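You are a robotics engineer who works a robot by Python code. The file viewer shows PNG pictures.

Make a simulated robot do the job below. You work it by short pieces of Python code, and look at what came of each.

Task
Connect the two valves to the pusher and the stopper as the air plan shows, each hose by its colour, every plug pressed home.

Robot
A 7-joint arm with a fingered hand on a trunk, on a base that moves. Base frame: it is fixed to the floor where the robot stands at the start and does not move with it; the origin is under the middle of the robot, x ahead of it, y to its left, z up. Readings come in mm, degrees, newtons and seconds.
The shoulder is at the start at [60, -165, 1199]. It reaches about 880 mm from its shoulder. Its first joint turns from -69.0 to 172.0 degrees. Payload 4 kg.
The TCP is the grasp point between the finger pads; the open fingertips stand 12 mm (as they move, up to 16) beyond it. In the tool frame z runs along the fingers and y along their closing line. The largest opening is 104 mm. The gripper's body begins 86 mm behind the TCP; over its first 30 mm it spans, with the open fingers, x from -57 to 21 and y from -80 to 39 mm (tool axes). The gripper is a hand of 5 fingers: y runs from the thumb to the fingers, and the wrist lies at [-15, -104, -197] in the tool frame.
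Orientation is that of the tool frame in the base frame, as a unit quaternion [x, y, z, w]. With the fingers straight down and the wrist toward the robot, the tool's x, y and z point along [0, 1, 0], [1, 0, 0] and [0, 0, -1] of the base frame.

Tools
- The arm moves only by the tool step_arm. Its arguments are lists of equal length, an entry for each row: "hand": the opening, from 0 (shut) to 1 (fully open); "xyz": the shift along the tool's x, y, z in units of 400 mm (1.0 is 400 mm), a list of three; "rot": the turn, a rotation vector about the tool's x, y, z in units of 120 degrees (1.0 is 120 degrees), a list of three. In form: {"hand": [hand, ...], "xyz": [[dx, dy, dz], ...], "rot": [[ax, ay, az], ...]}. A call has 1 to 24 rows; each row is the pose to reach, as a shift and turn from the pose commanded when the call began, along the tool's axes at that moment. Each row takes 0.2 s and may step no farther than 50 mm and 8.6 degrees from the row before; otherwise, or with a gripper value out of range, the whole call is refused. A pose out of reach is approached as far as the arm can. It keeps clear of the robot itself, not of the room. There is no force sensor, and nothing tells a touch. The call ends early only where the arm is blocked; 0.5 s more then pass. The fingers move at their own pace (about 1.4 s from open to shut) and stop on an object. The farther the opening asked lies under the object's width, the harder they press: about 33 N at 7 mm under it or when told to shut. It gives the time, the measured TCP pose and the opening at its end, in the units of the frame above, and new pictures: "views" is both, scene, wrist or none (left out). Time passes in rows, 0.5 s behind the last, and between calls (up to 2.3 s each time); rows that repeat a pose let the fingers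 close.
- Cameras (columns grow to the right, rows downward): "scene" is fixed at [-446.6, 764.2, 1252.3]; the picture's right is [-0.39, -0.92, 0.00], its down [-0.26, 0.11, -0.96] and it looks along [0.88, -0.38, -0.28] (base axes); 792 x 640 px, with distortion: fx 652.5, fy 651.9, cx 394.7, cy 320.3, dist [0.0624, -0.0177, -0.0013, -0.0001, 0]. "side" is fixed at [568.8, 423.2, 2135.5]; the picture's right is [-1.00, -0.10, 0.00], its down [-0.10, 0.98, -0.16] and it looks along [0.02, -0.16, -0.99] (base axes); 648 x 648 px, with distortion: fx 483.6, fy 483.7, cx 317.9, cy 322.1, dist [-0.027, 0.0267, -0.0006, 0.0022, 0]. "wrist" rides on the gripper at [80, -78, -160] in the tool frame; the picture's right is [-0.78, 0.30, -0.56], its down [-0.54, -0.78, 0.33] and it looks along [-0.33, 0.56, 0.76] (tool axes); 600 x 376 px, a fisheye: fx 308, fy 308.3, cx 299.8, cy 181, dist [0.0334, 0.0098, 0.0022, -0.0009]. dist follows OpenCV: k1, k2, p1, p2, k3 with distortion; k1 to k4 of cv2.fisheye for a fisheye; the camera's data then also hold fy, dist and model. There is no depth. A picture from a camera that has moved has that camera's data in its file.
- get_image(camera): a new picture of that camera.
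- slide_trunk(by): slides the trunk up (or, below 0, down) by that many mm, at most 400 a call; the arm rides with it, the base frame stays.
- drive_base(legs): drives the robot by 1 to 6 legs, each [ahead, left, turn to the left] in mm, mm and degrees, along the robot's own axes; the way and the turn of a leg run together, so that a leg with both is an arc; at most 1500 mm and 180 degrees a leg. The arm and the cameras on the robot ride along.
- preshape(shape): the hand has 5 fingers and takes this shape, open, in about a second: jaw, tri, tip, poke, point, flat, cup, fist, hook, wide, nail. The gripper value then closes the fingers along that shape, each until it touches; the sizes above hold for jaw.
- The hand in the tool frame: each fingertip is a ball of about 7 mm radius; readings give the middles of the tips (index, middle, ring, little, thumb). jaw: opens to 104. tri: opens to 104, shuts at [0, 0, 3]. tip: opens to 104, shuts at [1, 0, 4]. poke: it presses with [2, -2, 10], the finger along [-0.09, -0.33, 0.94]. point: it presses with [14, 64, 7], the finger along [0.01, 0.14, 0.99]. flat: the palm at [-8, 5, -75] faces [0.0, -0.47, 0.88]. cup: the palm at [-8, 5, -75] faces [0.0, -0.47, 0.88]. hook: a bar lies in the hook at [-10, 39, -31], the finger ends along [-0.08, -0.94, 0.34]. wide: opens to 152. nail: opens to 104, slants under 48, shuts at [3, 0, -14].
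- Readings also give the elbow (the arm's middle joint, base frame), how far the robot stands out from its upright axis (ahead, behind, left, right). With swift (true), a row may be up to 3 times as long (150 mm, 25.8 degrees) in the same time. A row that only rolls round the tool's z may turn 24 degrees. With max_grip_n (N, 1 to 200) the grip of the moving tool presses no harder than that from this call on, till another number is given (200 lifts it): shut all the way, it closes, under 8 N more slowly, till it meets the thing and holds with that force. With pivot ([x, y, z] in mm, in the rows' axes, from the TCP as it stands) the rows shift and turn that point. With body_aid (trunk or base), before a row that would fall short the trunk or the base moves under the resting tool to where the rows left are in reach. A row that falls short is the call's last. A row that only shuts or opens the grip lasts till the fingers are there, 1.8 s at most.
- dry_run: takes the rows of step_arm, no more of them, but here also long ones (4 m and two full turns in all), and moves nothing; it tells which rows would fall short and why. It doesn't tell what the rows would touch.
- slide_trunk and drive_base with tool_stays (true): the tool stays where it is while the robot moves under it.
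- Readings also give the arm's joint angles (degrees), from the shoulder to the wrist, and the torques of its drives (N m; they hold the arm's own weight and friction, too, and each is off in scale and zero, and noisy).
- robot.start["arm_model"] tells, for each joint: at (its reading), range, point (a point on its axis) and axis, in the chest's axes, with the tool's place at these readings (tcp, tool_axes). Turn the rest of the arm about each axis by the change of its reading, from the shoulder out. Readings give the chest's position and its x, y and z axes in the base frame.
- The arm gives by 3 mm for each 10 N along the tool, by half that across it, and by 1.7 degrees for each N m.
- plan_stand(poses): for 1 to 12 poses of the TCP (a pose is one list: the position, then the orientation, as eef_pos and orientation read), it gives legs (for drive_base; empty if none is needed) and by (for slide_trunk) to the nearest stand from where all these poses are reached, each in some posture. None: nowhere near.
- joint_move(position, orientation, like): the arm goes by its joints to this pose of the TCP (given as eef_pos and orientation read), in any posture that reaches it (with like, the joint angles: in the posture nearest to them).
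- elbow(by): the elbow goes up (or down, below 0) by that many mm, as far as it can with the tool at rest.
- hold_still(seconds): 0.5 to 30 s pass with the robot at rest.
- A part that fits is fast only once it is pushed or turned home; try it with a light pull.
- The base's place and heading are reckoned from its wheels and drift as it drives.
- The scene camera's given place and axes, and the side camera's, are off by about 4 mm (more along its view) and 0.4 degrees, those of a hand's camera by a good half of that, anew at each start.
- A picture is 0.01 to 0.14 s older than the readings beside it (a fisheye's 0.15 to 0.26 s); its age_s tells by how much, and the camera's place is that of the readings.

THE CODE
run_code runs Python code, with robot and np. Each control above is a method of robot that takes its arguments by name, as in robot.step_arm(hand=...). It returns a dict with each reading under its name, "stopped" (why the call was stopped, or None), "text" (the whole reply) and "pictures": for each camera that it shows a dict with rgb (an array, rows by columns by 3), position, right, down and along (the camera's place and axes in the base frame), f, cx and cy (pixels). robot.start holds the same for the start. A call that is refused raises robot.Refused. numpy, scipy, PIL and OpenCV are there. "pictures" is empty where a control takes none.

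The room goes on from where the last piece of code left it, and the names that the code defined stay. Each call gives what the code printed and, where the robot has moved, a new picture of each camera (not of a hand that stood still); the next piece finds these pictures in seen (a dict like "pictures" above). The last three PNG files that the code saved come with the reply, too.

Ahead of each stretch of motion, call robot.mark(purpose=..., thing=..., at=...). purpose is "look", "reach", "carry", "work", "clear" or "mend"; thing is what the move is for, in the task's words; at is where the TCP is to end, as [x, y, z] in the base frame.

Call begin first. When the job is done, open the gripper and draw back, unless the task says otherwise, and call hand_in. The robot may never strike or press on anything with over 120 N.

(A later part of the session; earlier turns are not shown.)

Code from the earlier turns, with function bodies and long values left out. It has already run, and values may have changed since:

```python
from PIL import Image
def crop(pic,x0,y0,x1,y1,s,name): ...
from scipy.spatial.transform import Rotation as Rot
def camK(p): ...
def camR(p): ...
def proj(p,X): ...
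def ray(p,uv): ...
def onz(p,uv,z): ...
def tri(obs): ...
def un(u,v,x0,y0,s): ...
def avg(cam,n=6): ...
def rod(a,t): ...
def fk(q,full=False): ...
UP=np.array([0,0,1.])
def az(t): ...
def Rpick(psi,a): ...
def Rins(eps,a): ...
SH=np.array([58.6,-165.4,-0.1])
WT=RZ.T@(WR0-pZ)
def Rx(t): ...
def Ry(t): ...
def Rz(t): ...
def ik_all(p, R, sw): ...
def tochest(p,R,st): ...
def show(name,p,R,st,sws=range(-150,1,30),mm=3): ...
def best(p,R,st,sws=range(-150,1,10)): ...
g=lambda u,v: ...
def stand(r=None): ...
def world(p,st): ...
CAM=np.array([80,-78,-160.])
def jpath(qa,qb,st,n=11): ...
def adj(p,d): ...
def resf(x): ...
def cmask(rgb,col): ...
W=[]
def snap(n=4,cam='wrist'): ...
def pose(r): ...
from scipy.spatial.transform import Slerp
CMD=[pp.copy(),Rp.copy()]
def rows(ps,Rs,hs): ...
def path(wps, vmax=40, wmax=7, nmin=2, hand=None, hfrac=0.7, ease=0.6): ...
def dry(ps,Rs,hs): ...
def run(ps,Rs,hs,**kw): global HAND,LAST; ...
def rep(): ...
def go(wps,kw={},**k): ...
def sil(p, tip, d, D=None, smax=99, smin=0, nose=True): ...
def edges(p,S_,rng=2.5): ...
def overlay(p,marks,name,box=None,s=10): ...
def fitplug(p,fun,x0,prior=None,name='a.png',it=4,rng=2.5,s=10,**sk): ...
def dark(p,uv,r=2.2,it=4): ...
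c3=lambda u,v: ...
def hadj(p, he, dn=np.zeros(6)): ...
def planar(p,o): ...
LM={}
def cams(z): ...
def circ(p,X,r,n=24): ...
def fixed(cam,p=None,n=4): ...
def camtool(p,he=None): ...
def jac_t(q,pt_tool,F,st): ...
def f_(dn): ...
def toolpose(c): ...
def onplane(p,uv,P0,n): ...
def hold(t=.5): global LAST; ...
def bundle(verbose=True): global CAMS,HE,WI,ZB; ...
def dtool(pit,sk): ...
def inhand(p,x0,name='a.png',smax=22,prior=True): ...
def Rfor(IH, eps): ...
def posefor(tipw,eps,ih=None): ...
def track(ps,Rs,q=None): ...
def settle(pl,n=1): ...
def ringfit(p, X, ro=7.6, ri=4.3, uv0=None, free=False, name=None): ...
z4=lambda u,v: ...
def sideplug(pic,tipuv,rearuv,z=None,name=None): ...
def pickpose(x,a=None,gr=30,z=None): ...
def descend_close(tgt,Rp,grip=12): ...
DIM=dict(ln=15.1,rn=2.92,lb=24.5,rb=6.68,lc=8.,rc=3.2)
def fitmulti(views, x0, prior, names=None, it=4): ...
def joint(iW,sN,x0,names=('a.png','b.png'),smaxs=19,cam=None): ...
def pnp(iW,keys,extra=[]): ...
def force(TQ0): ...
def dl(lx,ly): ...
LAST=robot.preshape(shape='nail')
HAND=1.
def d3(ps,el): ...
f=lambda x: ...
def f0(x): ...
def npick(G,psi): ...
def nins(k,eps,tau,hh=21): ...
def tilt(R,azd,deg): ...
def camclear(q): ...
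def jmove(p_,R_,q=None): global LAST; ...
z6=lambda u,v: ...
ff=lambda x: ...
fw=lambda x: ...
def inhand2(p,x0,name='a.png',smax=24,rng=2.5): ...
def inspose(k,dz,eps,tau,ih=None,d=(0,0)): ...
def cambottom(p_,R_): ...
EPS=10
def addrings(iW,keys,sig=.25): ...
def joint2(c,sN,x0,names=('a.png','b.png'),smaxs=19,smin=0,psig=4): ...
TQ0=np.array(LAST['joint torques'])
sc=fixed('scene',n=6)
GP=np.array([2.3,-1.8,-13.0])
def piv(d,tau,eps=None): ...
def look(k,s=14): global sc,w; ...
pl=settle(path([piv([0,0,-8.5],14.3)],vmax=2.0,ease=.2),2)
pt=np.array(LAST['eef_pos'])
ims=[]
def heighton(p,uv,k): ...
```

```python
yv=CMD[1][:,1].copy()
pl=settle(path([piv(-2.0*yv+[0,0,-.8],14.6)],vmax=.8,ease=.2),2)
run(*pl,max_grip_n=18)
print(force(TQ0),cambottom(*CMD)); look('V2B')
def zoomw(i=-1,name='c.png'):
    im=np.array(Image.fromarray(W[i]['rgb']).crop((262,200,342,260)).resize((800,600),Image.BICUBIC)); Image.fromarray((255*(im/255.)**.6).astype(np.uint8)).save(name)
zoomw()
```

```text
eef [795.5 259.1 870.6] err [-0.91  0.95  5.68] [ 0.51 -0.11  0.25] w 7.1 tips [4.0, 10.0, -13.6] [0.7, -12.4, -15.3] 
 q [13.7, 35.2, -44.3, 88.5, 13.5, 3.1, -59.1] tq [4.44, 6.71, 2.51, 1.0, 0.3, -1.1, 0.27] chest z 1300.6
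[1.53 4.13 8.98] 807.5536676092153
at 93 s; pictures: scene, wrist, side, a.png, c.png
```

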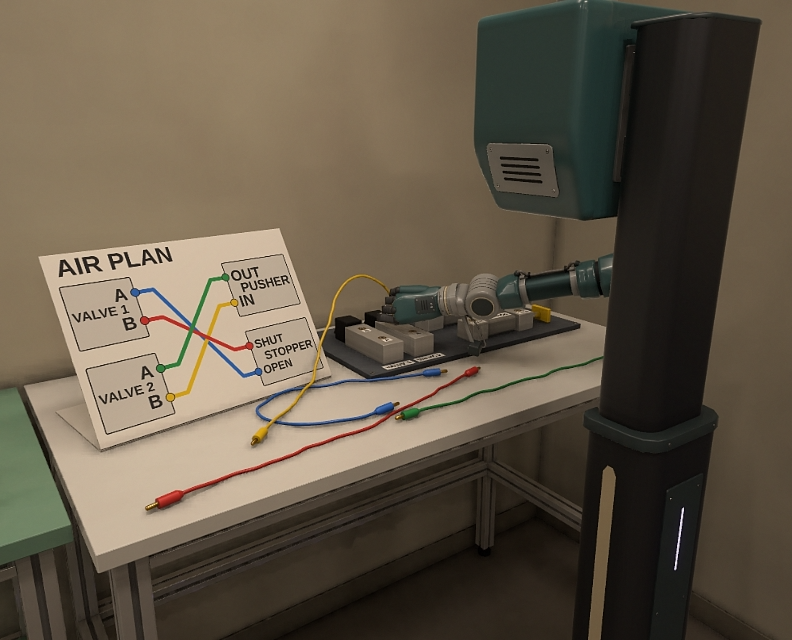

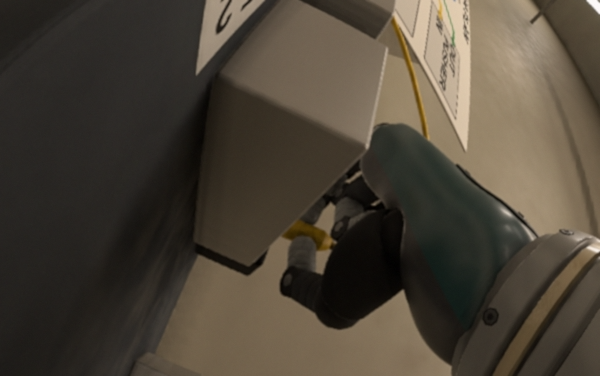

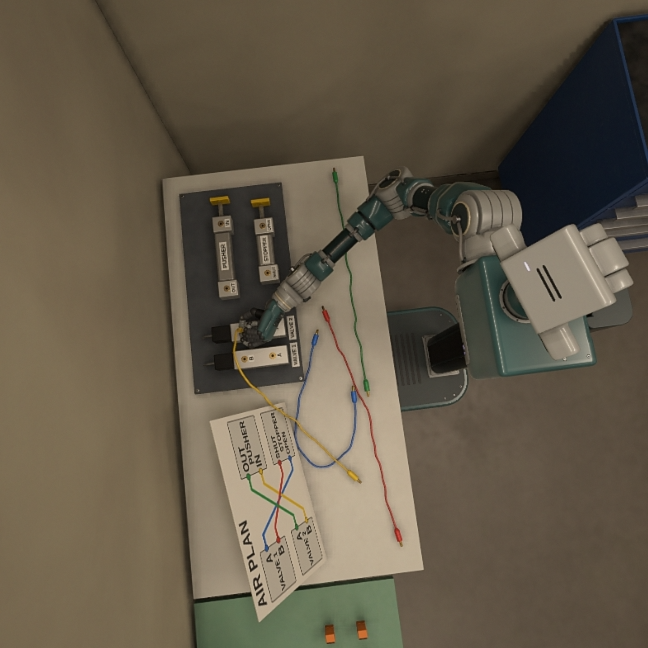

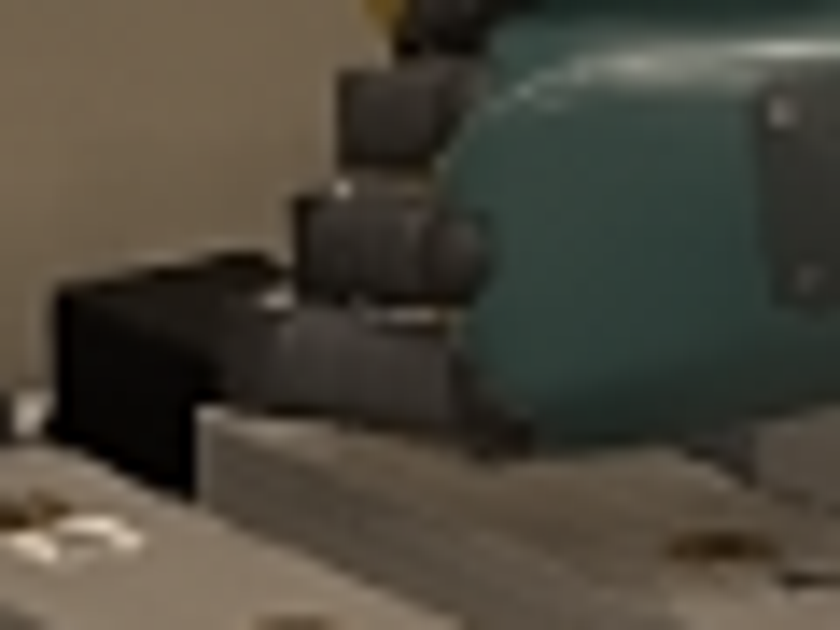

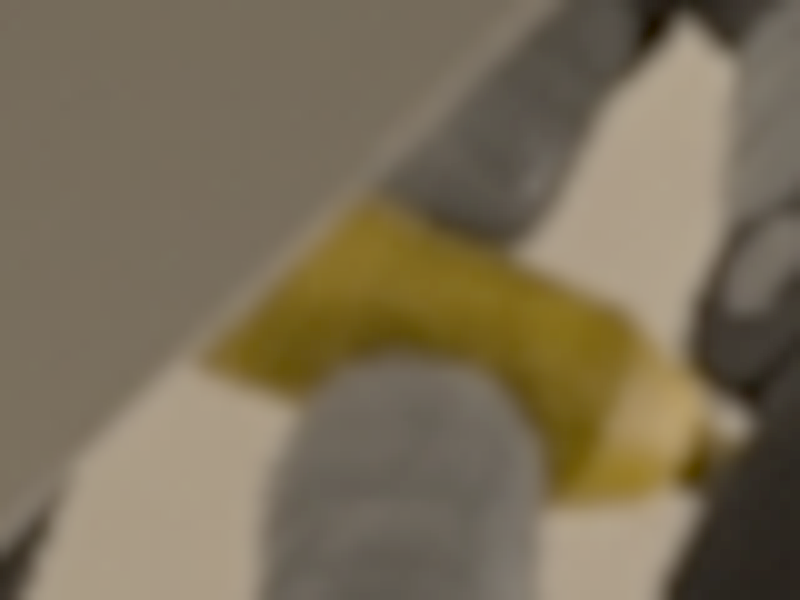

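```python
p=hadj(W[-1],HE); print(heighton(p,np.array([69.3,44.7])+[262-.5,200-.5],'V2B'))
print(LAST['fingertips'])
# draw the model of a fully seated plug and the block's top edges
def drawseat(i,k,depths=(15.1,),name='a.png',box=(240,180,360,270)):
    p=hadj(W[i],HE); mk=[]
    for dp,c in zip(depths,[(255,255,255),(0,255,255),(255,0,255)]):
        X=np.array([s_[0] for s_ in sil(p,LM[k]-UP*dp,-UP)]+[LM[k]+UP*(48.6-dp)]); mk.append((proj(p,X),c))
    overlay(p,mk,name,box=box,s=10)
drawseat(-1,'V2B',(15.1,10.5))
crop(sc,391-110,322-80,391+130,322+60,6,'b.png')
```

```text
[-0.15  0.21 37.45]
[[4.0, 10.0, -13.6], [-7.4, -1.9, -57.5], [-27.0, -3.3, -66.7], [-37.0, -5.1, -69.8], [0.7, -12.4, -15.3]]
at 93 s; pictures: a.png, b.png
```

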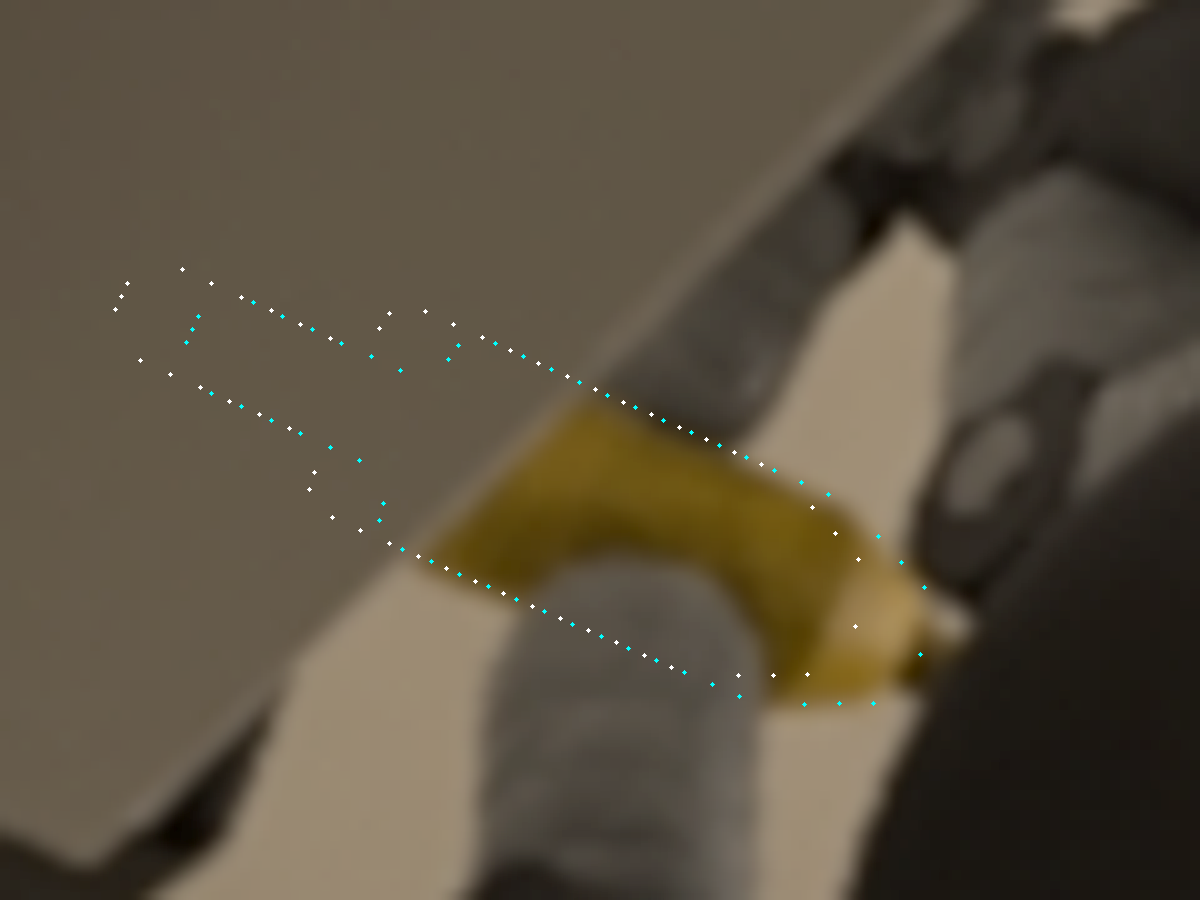

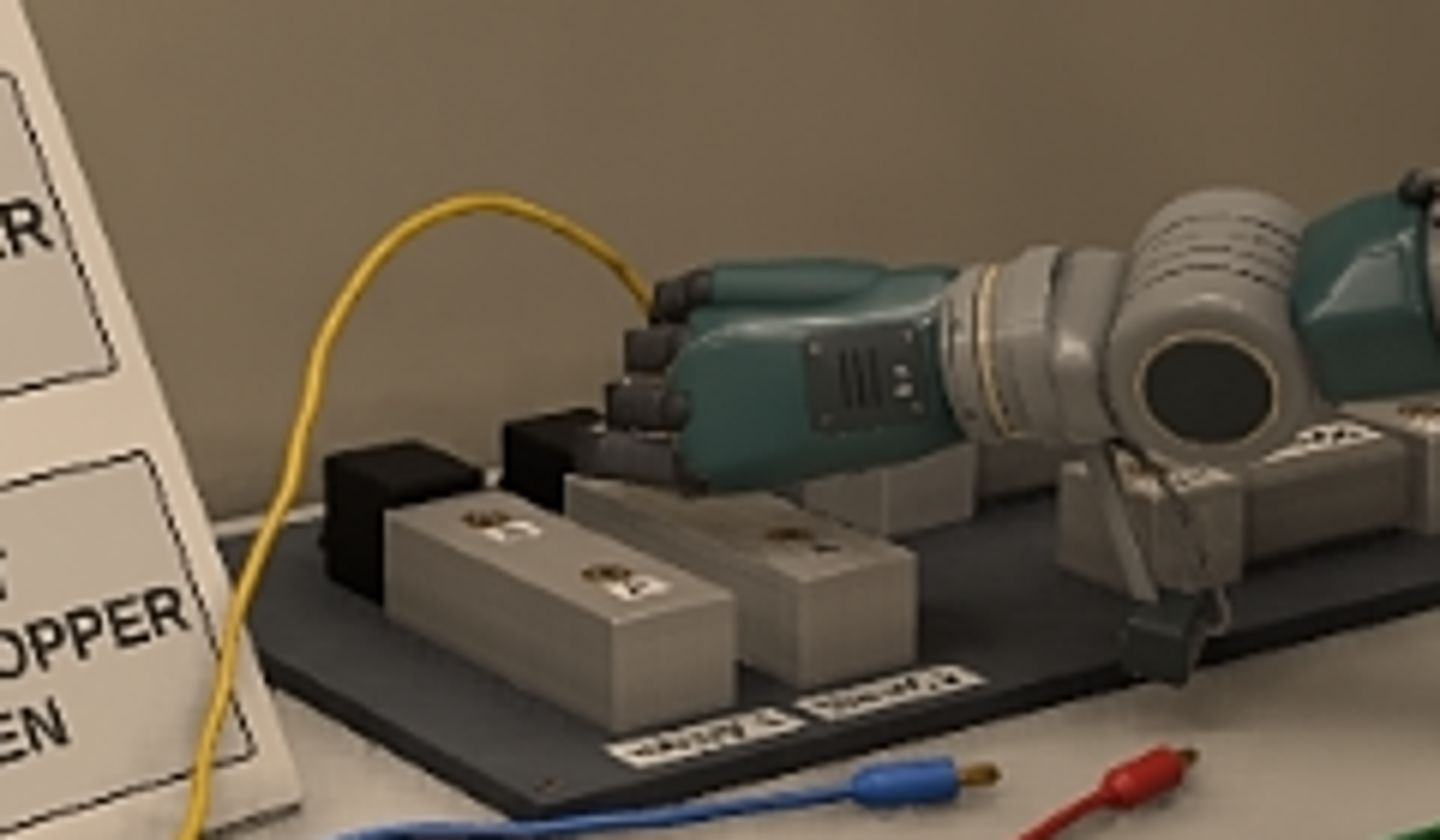

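```python
pl=settle(path([piv([0,0,-5],15.8)],vmax=1.5,ease=.2),2)
run(*pl,max_grip_n=22)
print(force(TQ0),cambottom(*CMD)); look('V2B'); drawseat(-1,'V2B',(15.1,11),name='c.png')
```

```text
eef [796.2 259.8 866.9] err [-0.18  1.65  7.25] [ 0.42 -0.58  0.35] w 6.7 tips [4.0, 10.0, -13.6] [0.7, -12.4, -15.3] 
 q [14.3, 35.4, -45.2, 87.9, 13.8, 3.0, -58.5] tq [4.27, 6.07, 2.2, 1.06, 0.29, -1.22, 0.27] chest z 1300.6
[ 0.52  2.69 10.12] 806.433920129363
at 95 s; pictures: scene, wrist, side, a.png, c.png
```

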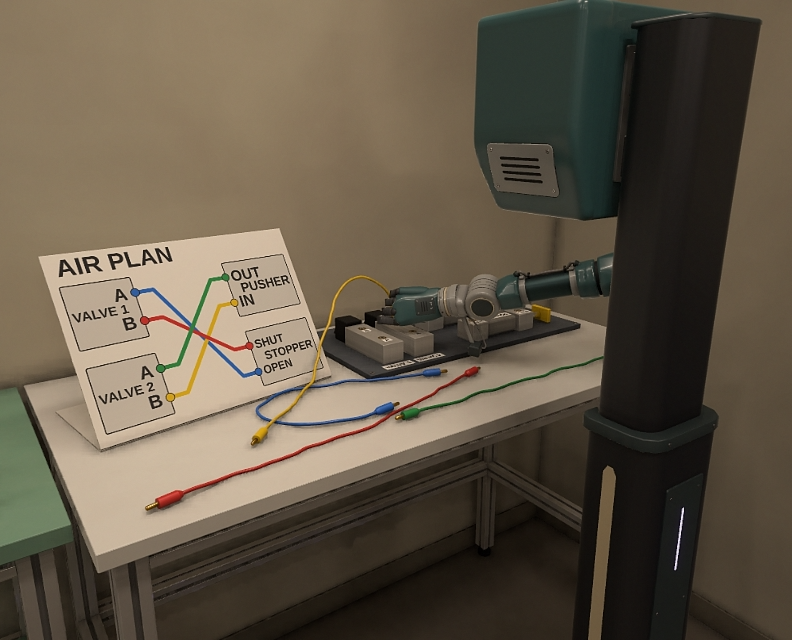

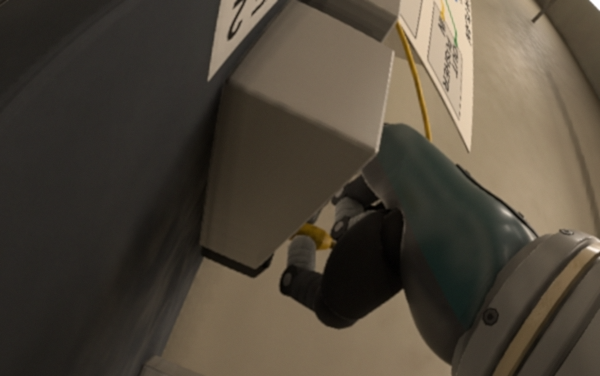

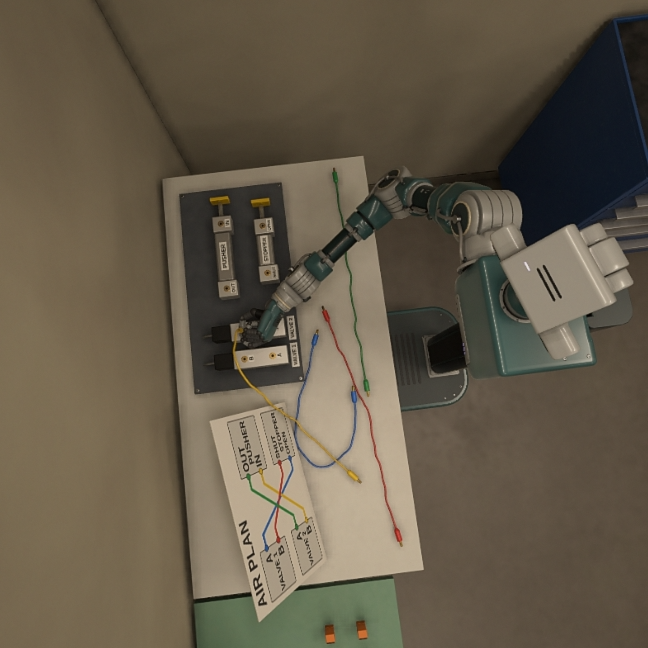

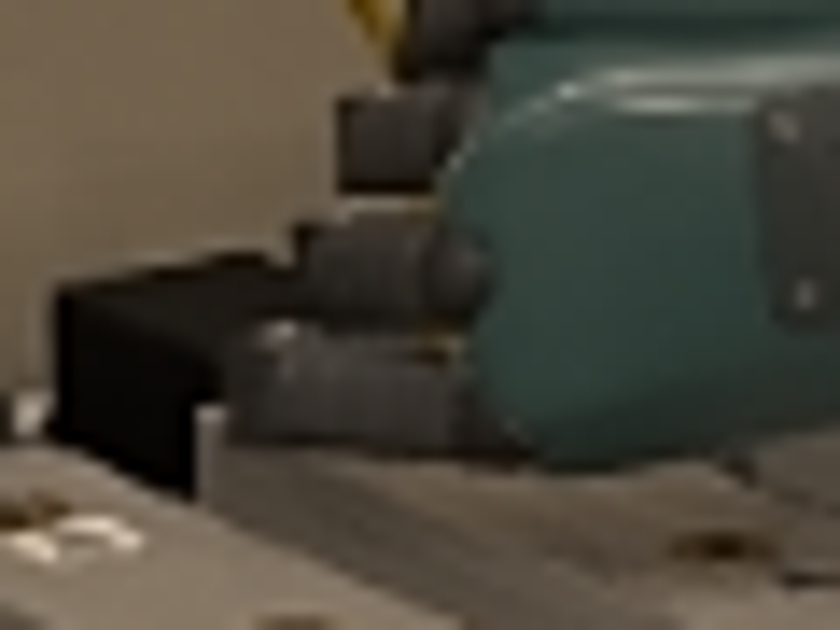

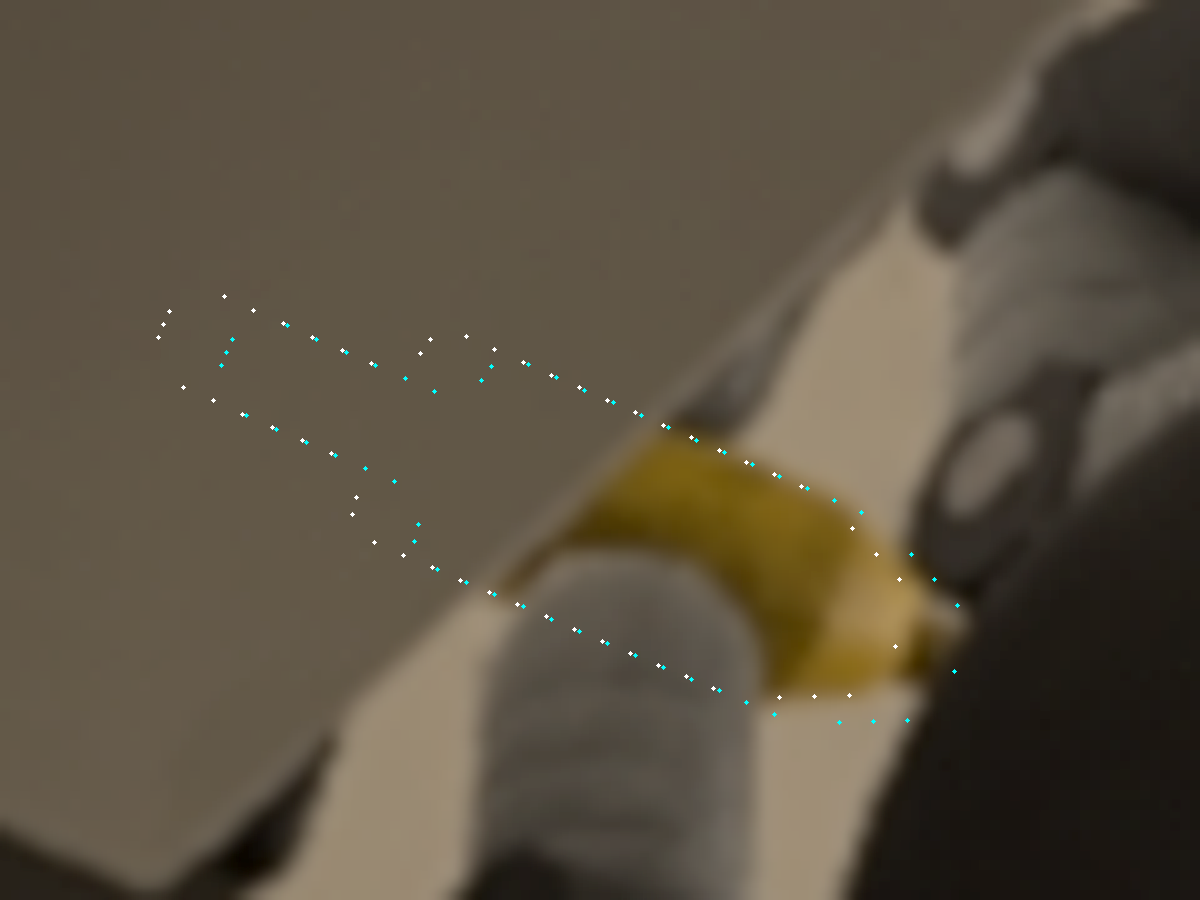

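```python
pl=settle(path([piv([0,0,-3],16.3)],vmax=1.5,ease=.2),1)
run(*pl,max_grip_n=22)
print(force(TQ0),cambottom(*CMD)); look('V2B'); drawseat(-1,'V2B',(15.1,11),name='c.png')
```

```text
eef [796.9 258.9 865.1] err [0.53 0.75 8.57] [ 0.42 -0.6   0.03] w 7.2 tips [4.0, 10.0, -13.6] [2.6, -12.5, -14.6] 
 q [14.6, 35.5, -45.5, 88.0, 14.1, 2.3, -58.1] tq [2.05, 7.24, -0.02, -1.06, 0.51, -2.17, 0.45] chest z 1300.2
[ 1.14  3.22 14.89] 805.0578509436045
at 96 s; pictures: scene, wrist, side, a.png, c.png
```

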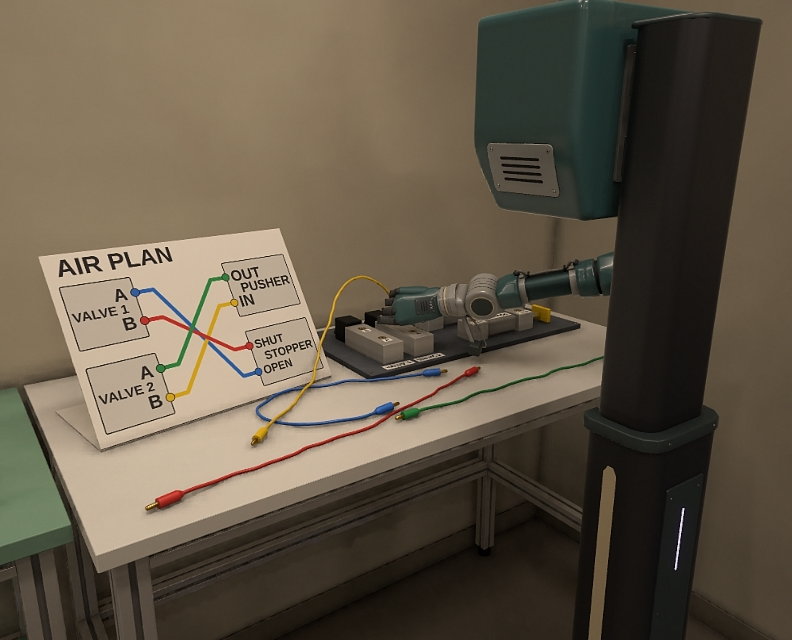

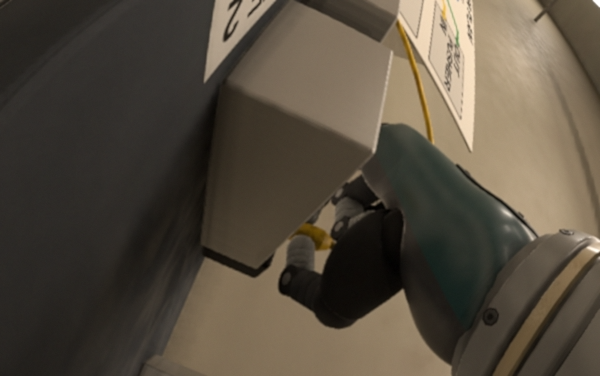

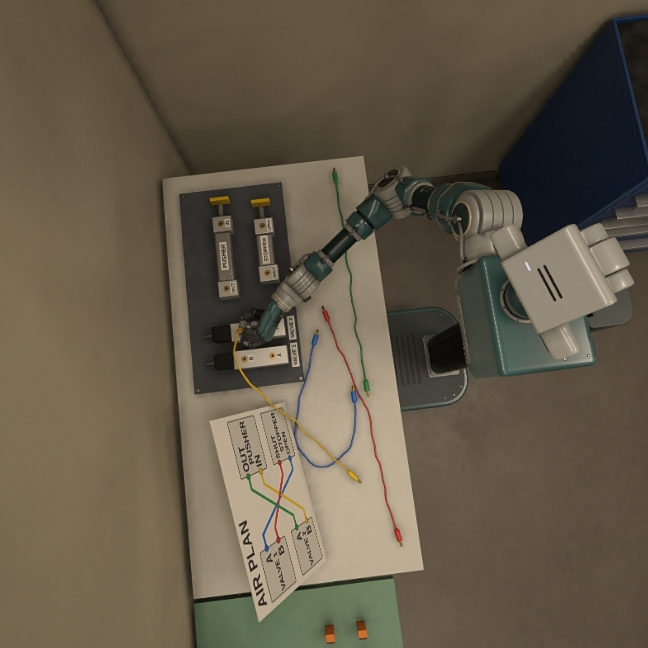

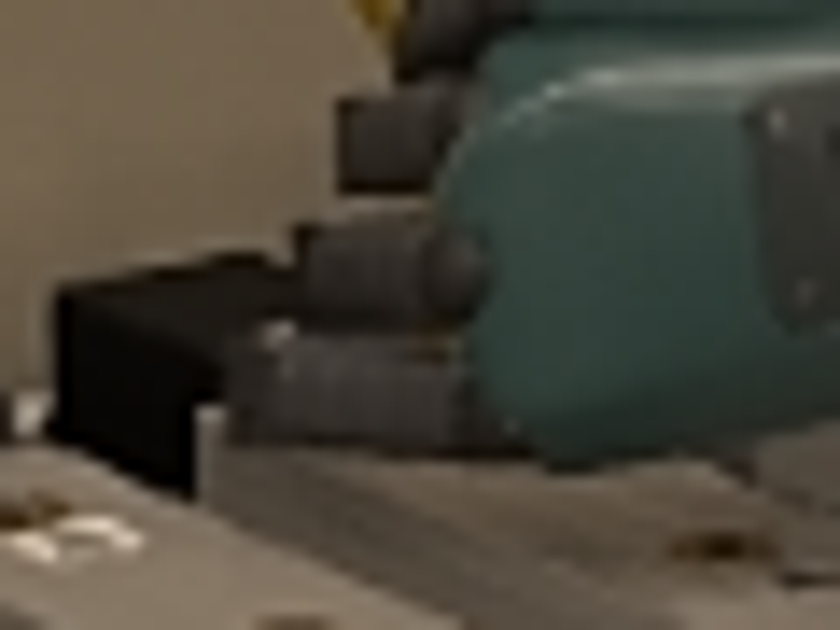

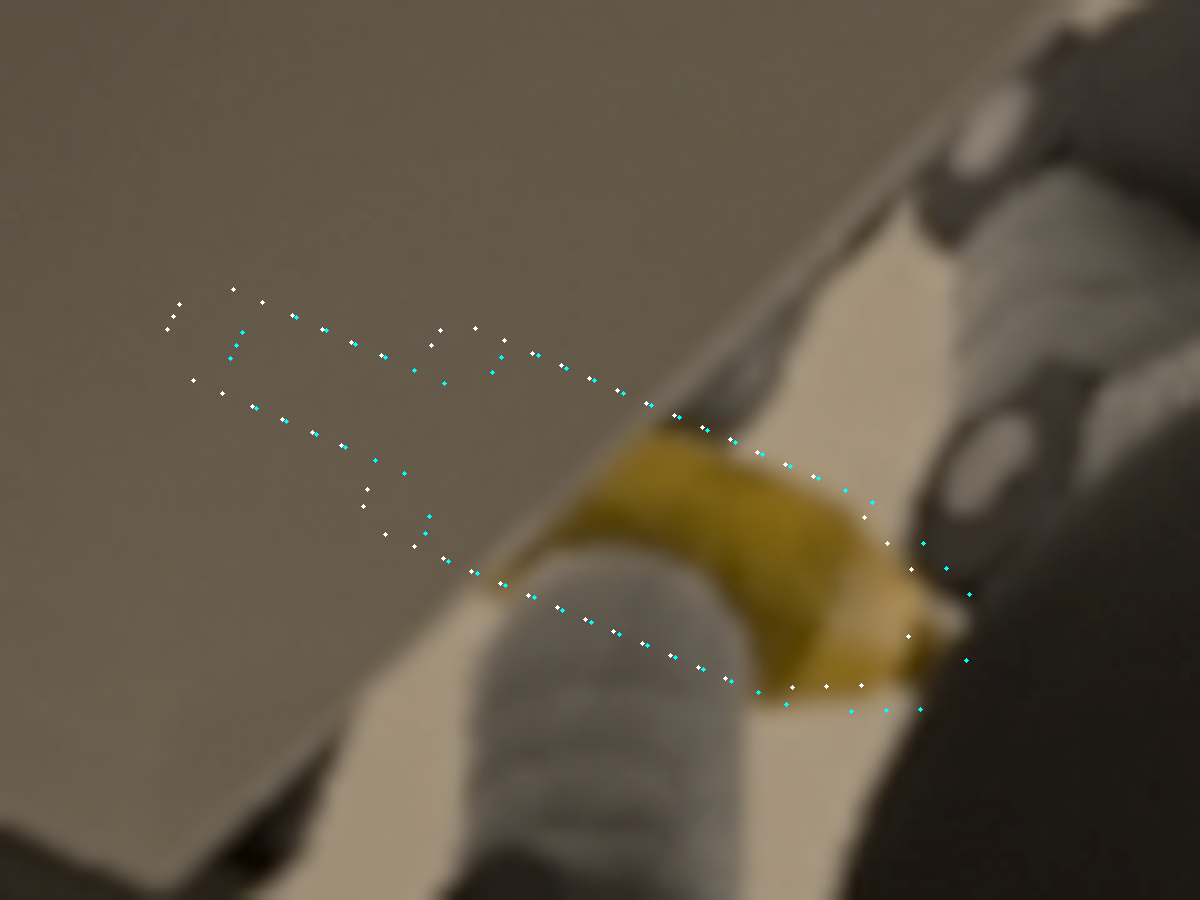

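```python
robot.mark(purpose='work',thing='light pull on the yellow plug in valve 2 B',at=[796,259,869])
pl=settle(path([piv([0,.8,13],16.3)],vmax=4,ease=.4),2)
run(*pl,max_grip_n=20)
print(force(TQ0),cambottom(*CMD)); look('V2B'); drawseat(-1,'V2B',(15.1,11),name='c.png')
```

```text
eef [795.6 259.5 865.8] err [-0.77  0.55 -3.73] [-0.41  0.22 -0.11] w 7.2 tips [2.8, 10.0, -13.3] [4.1, -12.2, -15.4] 
 q [14.4, 36.1, -45.2, 89.7, 14.0, 0.3, -57.8] tq [12.17, 4.84, 7.76, 7.84, -0.11, 1.82, -0.11] chest z 1301.4
[ 1.33  3.27 -5.98] 818.0578509436045
at 97 s; pictures: scene, wrist, side, a.png, c.png
```

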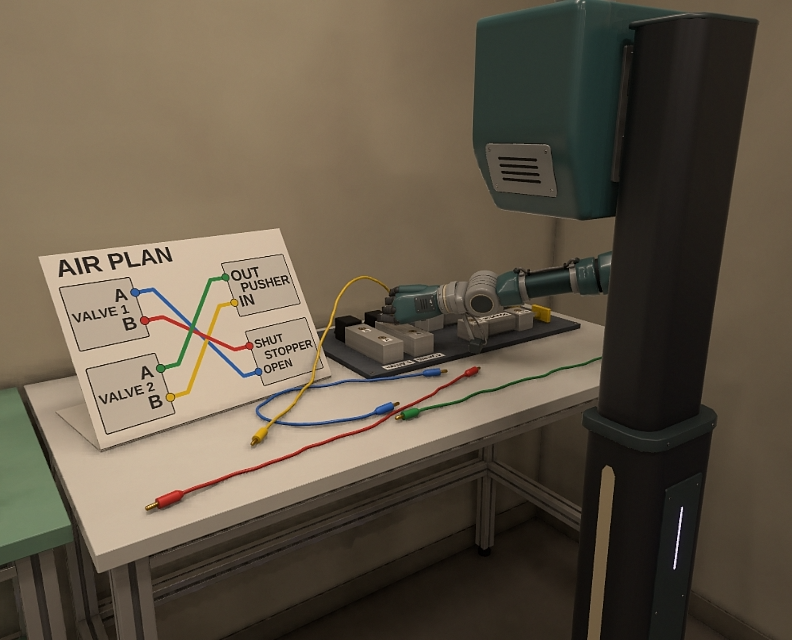

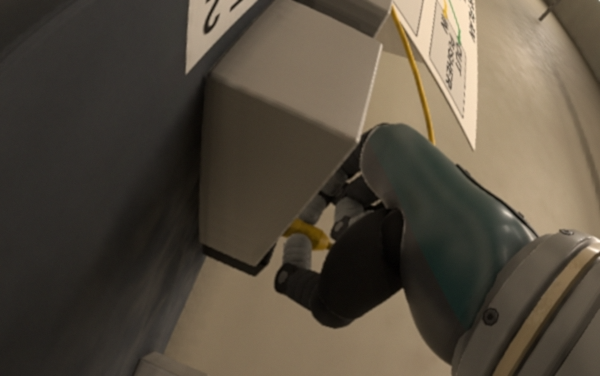

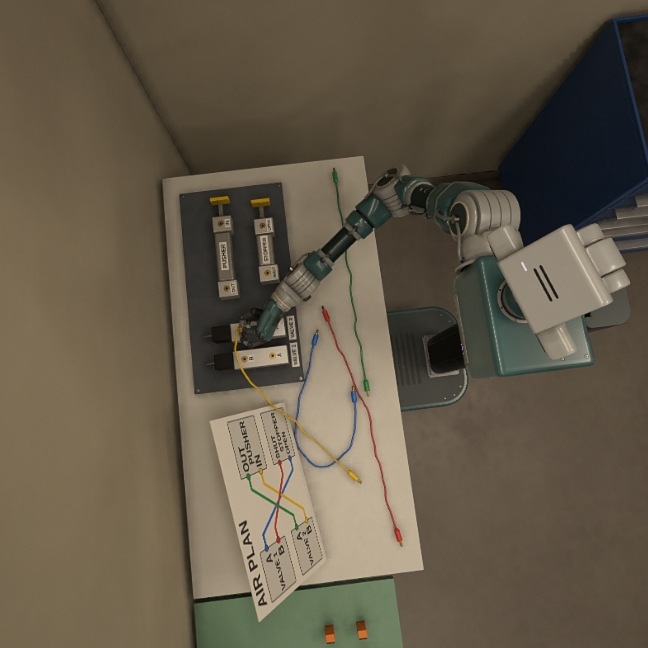

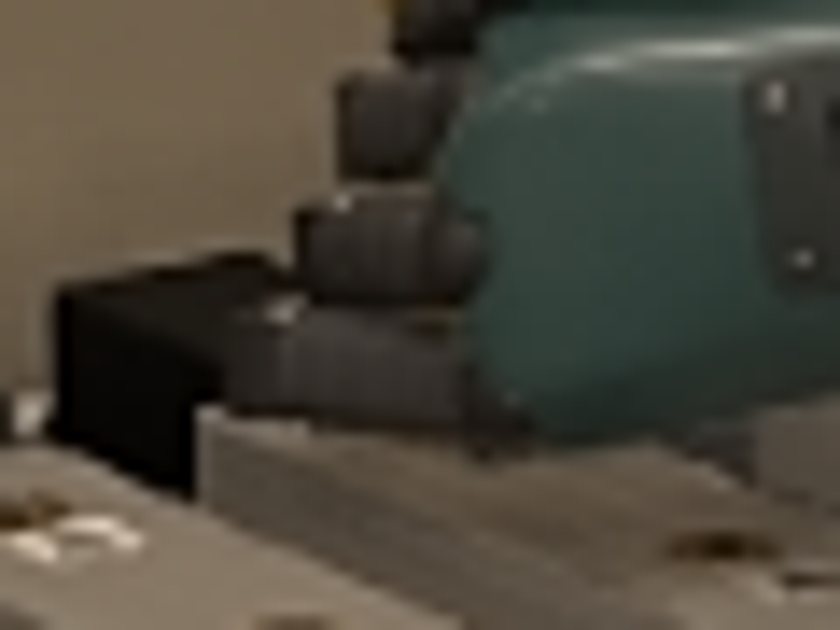

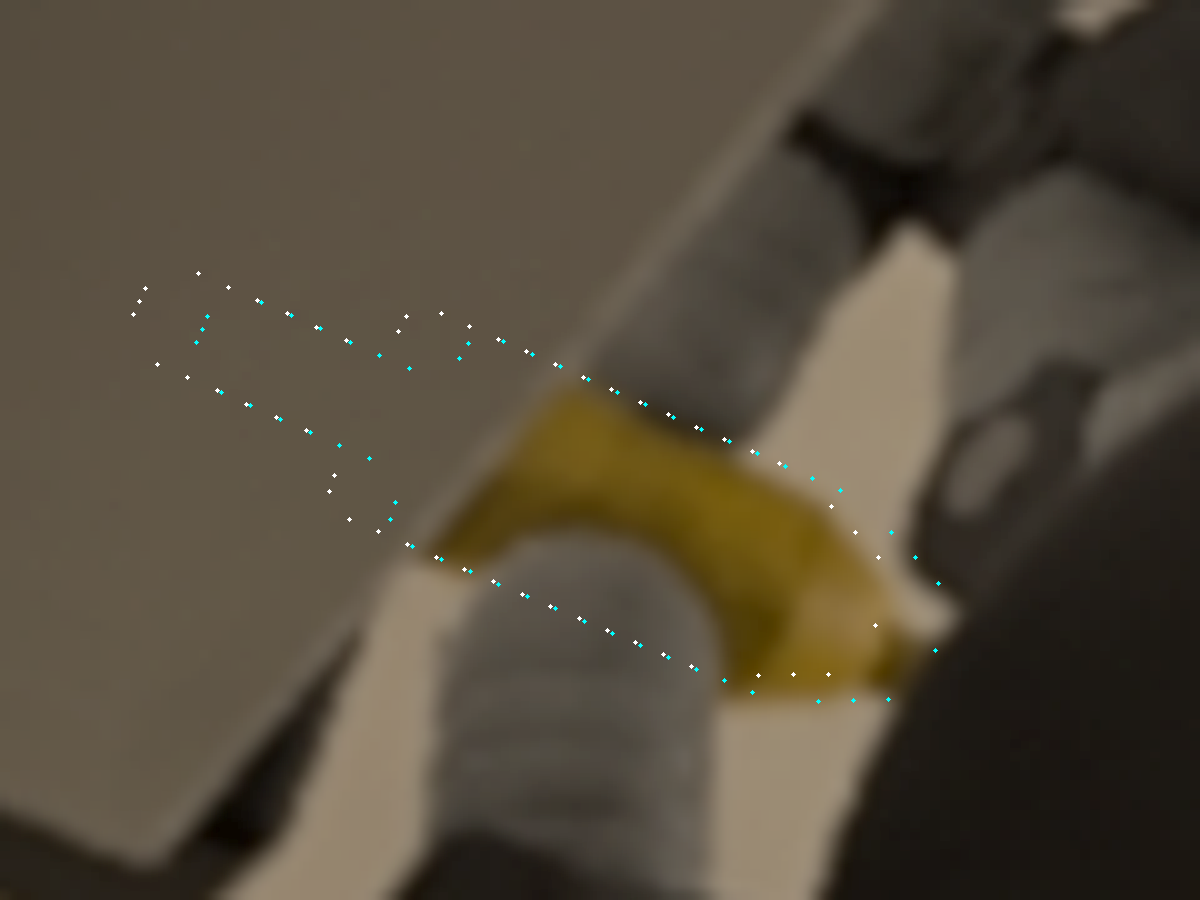

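```python
sd=fixed('side',n=6); crop(sd,270,380,420,560,6,'a.png')
crop(sc,220,370,330,470,9,'b.png')
```

```text
at 97 s; pictures: a.png, b.png
```

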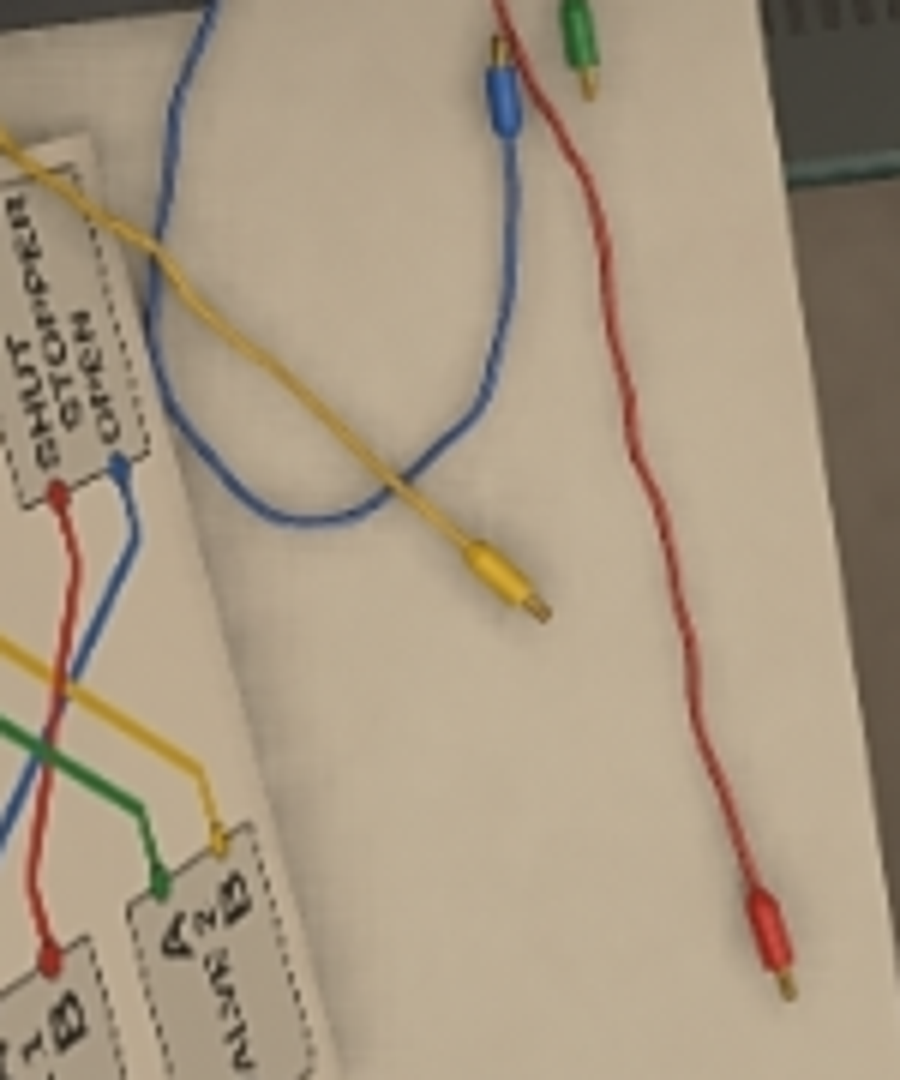

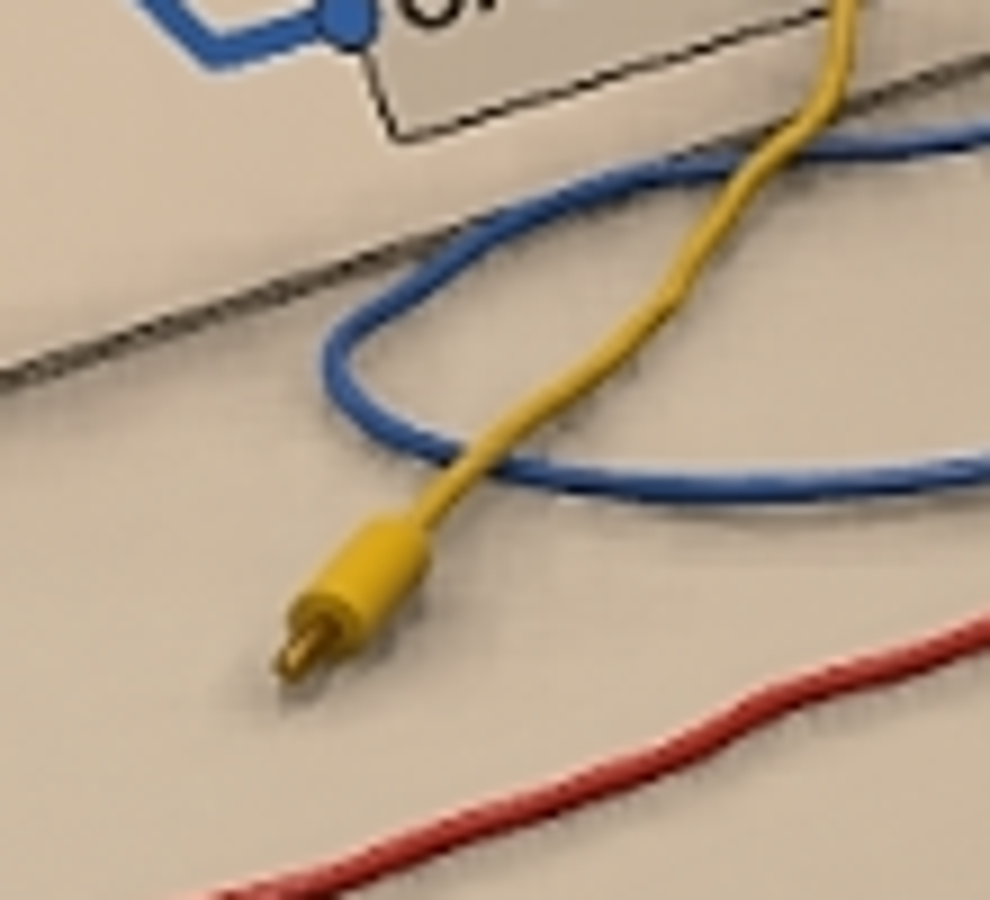

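```python
xY=sideplug(sd,un(548,616,270,380,6),un(466,542,270,380,6),name='a.png')
G=np.r_[xY[:2],0]-az(xY[2])*32; pY,RY=npick(G,xY[2]); print(G,pY)
st=stand(); print(st)
for dz in (0,-60,60,110):
    b=best(pY,RY,[st[0],st[1],st[2],st[3]+dz],range(-170,20,4)); print(dz,round(b[0],1),b[1],None if b[2] is None else b[2].round())
# all branches
pc,Rc=tochest(pY,RY,st); print('L',np.linalg.norm(pc+Rc@WT-SH))
for sw in range(-170,30,10):
    for q,m,el in ik_all(pc,Rc,sw):
        if m>-4: print(sw,q.round(),round(m,1))
print([j['range'] for j in robot.start['arm_model']['joints']] if 'joints' in robot.start['arm_model'] else robot.start['arm_model'])
```

```text
fit rms px 0.37 n 54 / 54
[431.44 622.73 809.  ] 143.79832389619585 [431.47 624.09 144.29]
[457.46 605.41   0.  ] [459.78 604.36 797.5 ]
[203.6, 218.5, np.float64(12.040333746121341), 1301.4]
0 11.0 -42 [ 34. -12. -90.  74.   5. -63.  54.]
-60 11.5 -46 [ 39. -12. -90.  84.  10. -71.  55.]
60 9.0 -38 [ 29. -14. -89.  62.  -0. -53.  53.]
110 5.2 -38 [ 27. -18. -91.  49.  -3. -43.  57.]
L 550.0488889783755
-110 [  71.  -27. -134.   74.   33.  -49.  101.] -3.9
-110 [  71.  -27. -134.   74. -147.   49.  -79.] -3.9
-100 [  67.  -23. -128.   74.   29.  -52.   94.] -0.1
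-100 [  67.  -23. -128.   74. -151.   52.  -86.] -0.1
-90 [  61.  -20. -122.   74.   26.  -55.   87.] 3.3
-90 [  61.  -20. -122.   74. -154.   55.  -93.] 3.3
-80 [  56.  -17. -116.   74.   22.  -57.   80.] 6.1
-80 [  56.  -17. -116.   74. -158.   57. -100.] 5.5
-70 [  50.  -15. -109.   74.   17.  -59.   73.] 8.3
-70 [  50.  -15. -109.   74. -163.   59. -107.] 1.3
-60 [  44.  -13. -102.   74.   13.  -61.   66.] 9.9
-60 [  44.  -13. -102.   74. -167.   61. -114.] -3.0
-50 [ 39. -12. -95.  74.   8. -62.  59.] 10.8
-40 [ 33. -12. -89.  74.   4. -63.  52.] 11.0
-30 [ 27. -12. -82.  74.  -1. -63.  45.] 10.5
-20 [ 21. -14. -75.  74.  -5. -62.  38.] 9.4
-10 [ 15. -15. -68.  74. -10. -62.  31.] 7.5
0 [  9. -18. -62.  74. -14. -60.  24.] 5.0
0 [   9.  -18.  -62.   74.  166.   60. -156.] -1.6
10 [  4. -21. -55.  74. -19. -59.  17.] 2.0
10 [   4.  -21.  -55.   74.  161.   59. -163.] 2.0
20 [ -1. -25. -49.  74. -23. -56.  11.] -1.6
20 [  -1.  -25.  -49.   74.  157.   56. -169.] -1.6
{'at': [141.33, -18.78, -68.35, 98.54, 106.38, -104.15, 121.95], 'range': [[-66.0, 170.0], [-23.0, 147.0], [-147.0, 147.0], [2.0, 144.0], [-164.0, 164.0], [-115.0, 115.0], [-172.0, 172.0]], 'point': [[58.6, -95.4, -0.1], [58.6, -165.4, -0.1], [118.8, -132.5, 75.4], [249.9, -38.4, 251.5], [203.1, 54.8, 254.5], [81.8, 233.8, 229.9], [115.0, 233.9, 186.0]], 'axis': [[0.0, -1.0, -0.0003], [0.7815, 0.0002, -0.6239], [0.5907, 0.3217, 0.74], [-0.6523, -0.3495, 0.6726], [-0.5574, 0.8225, -0.1132], [0.6767, 0.5291, 0.512], [0.6027, 0.0014, -0.798]], 'slides': [False, False, False, False, False, False, False], 'tcp': [186.5, 249.1, 32.8], 'tool_axes': [[-0.0007, 1.0, 0.0012], [1.0, 0.0007, 0.0011], [0.0011, 0.0012, -1.0]]}
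at 97 s; pictures: a.png
```

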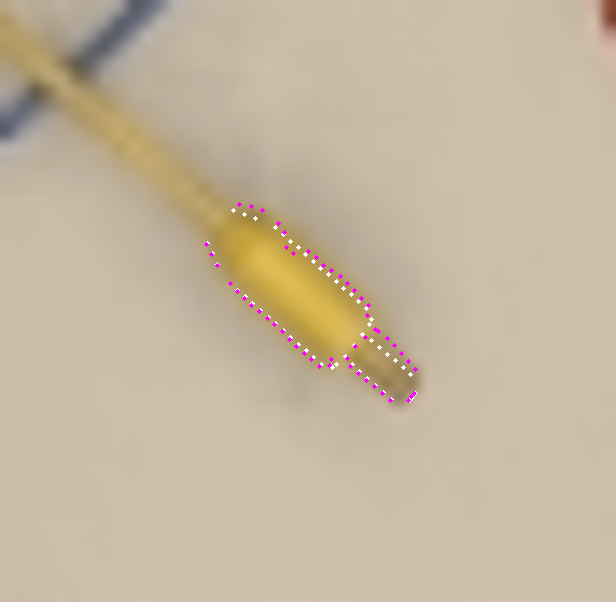

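```python
def slerp(Ra,Rb,t): return Slerp([0,1],Rot.from_matrix([Ra,Rb]))(t).as_matrix()
def cat(*pls): return tuple(np.concatenate([p[i] for p in pls]) for i in range(3))
def plan(segs):
    # segs: list of (wps,kwargs); planned one after the other from the commanded pose
    global HAND
    c0=[CMD[0].copy(),CMD[1].copy()]; h0=HAND; out=[]
    for wps,kw in segs:
        pl=path(wps,**kw); out.append(pl); CMD[0],CMD[1],HAND=pl[0][-1],pl[1][-1],pl[2][-1]
    CMD[0],CMD[1]=c0; HAND=h0; return cat(*out)
def lows(pl,step=2):
    box=np.array([[x,y,z] for x in(-58,24) for y in(-68,65) for z in(-129,-45)]+[[3,-25,-5],[3,25,-5]])
    for p_,R_ in list(zip(pl[0],pl[1]))[::-step][::-1]:
        B=p_+box@R_.T; print('tcp',p_.round(),'low',B[np.argmin(B[:,2])].round(),'cam',(p_+R_@CAM).round(),round(cambottom(p_,R_)))
p0=CMD[0]+[0,0,-3]; R0=CMD[1].copy(); e=az(EPS)
wps=[(p0-45*e+[0,0,22],R0),(np.array([620,320,945.]),slerp(R0,RY,.35)),(np.array([490,520,905.]),slerp(R0,RY,.85)),(pY+[0,0,42],RY)]
plo=path([(p0,R0)],nmin=2,hand=.22,hfrac=.5)
pl=settle(plan([([(p0,R0)],dict(nmin=2,hand=.22,hfrac=.5)),(wps,dict(vmax=42,wmax=7,ease=.5))]),1)
print(len(pl[0]),np.degrees(Rot.from_matrix(RY@R0.T).magnitude())); lows(pl); print(dry(*pl))
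```

```text
19 84.98167343691563
tcp [796. 259. 868.] low [759. 183. 858.] cam [637. 152. 836.] 817
tcp [776. 254. 877.] low [739. 178. 866.] cam [617. 146. 845.] 825
tcp [725. 255. 902.] low [684. 181. 893.] cam [559. 155. 882.] 864
tcp [665. 285. 933.] low [615. 216. 930.] cam [488. 204. 943.] 928
tcp [606. 332. 945.] low [597. 308. 943.] cam [427. 271. 991.] 978
tcp [553. 401. 936.] low [541. 378. 935.] cam [ 383.  358. 1020.] 1007
tcp [510. 478. 918.] low [495. 457. 919.] cam [ 358.  449. 1037.] 1024
tcp [481. 541. 894.] low [465. 522. 898.] cam [ 350.  520. 1037.] 1025
tcp [464. 588. 855.] low [448. 569. 860.] cam [ 348.  570. 1011.] 999
tcp [460. 604. 839.] low [443. 586. 844.] cam [349. 588. 999.] 988
every row is in reach
fingertips at the last pose, as now bent (base frame): [[463.0, 614.0, 853.0], [465.0, 598.0, 898.0], [479.0, 586.0, 906.0], [487.0, 579.0, 910.0], [450.0, 597.0, 855.0]]
at 97 s; pictures: scene, wrist, side
```

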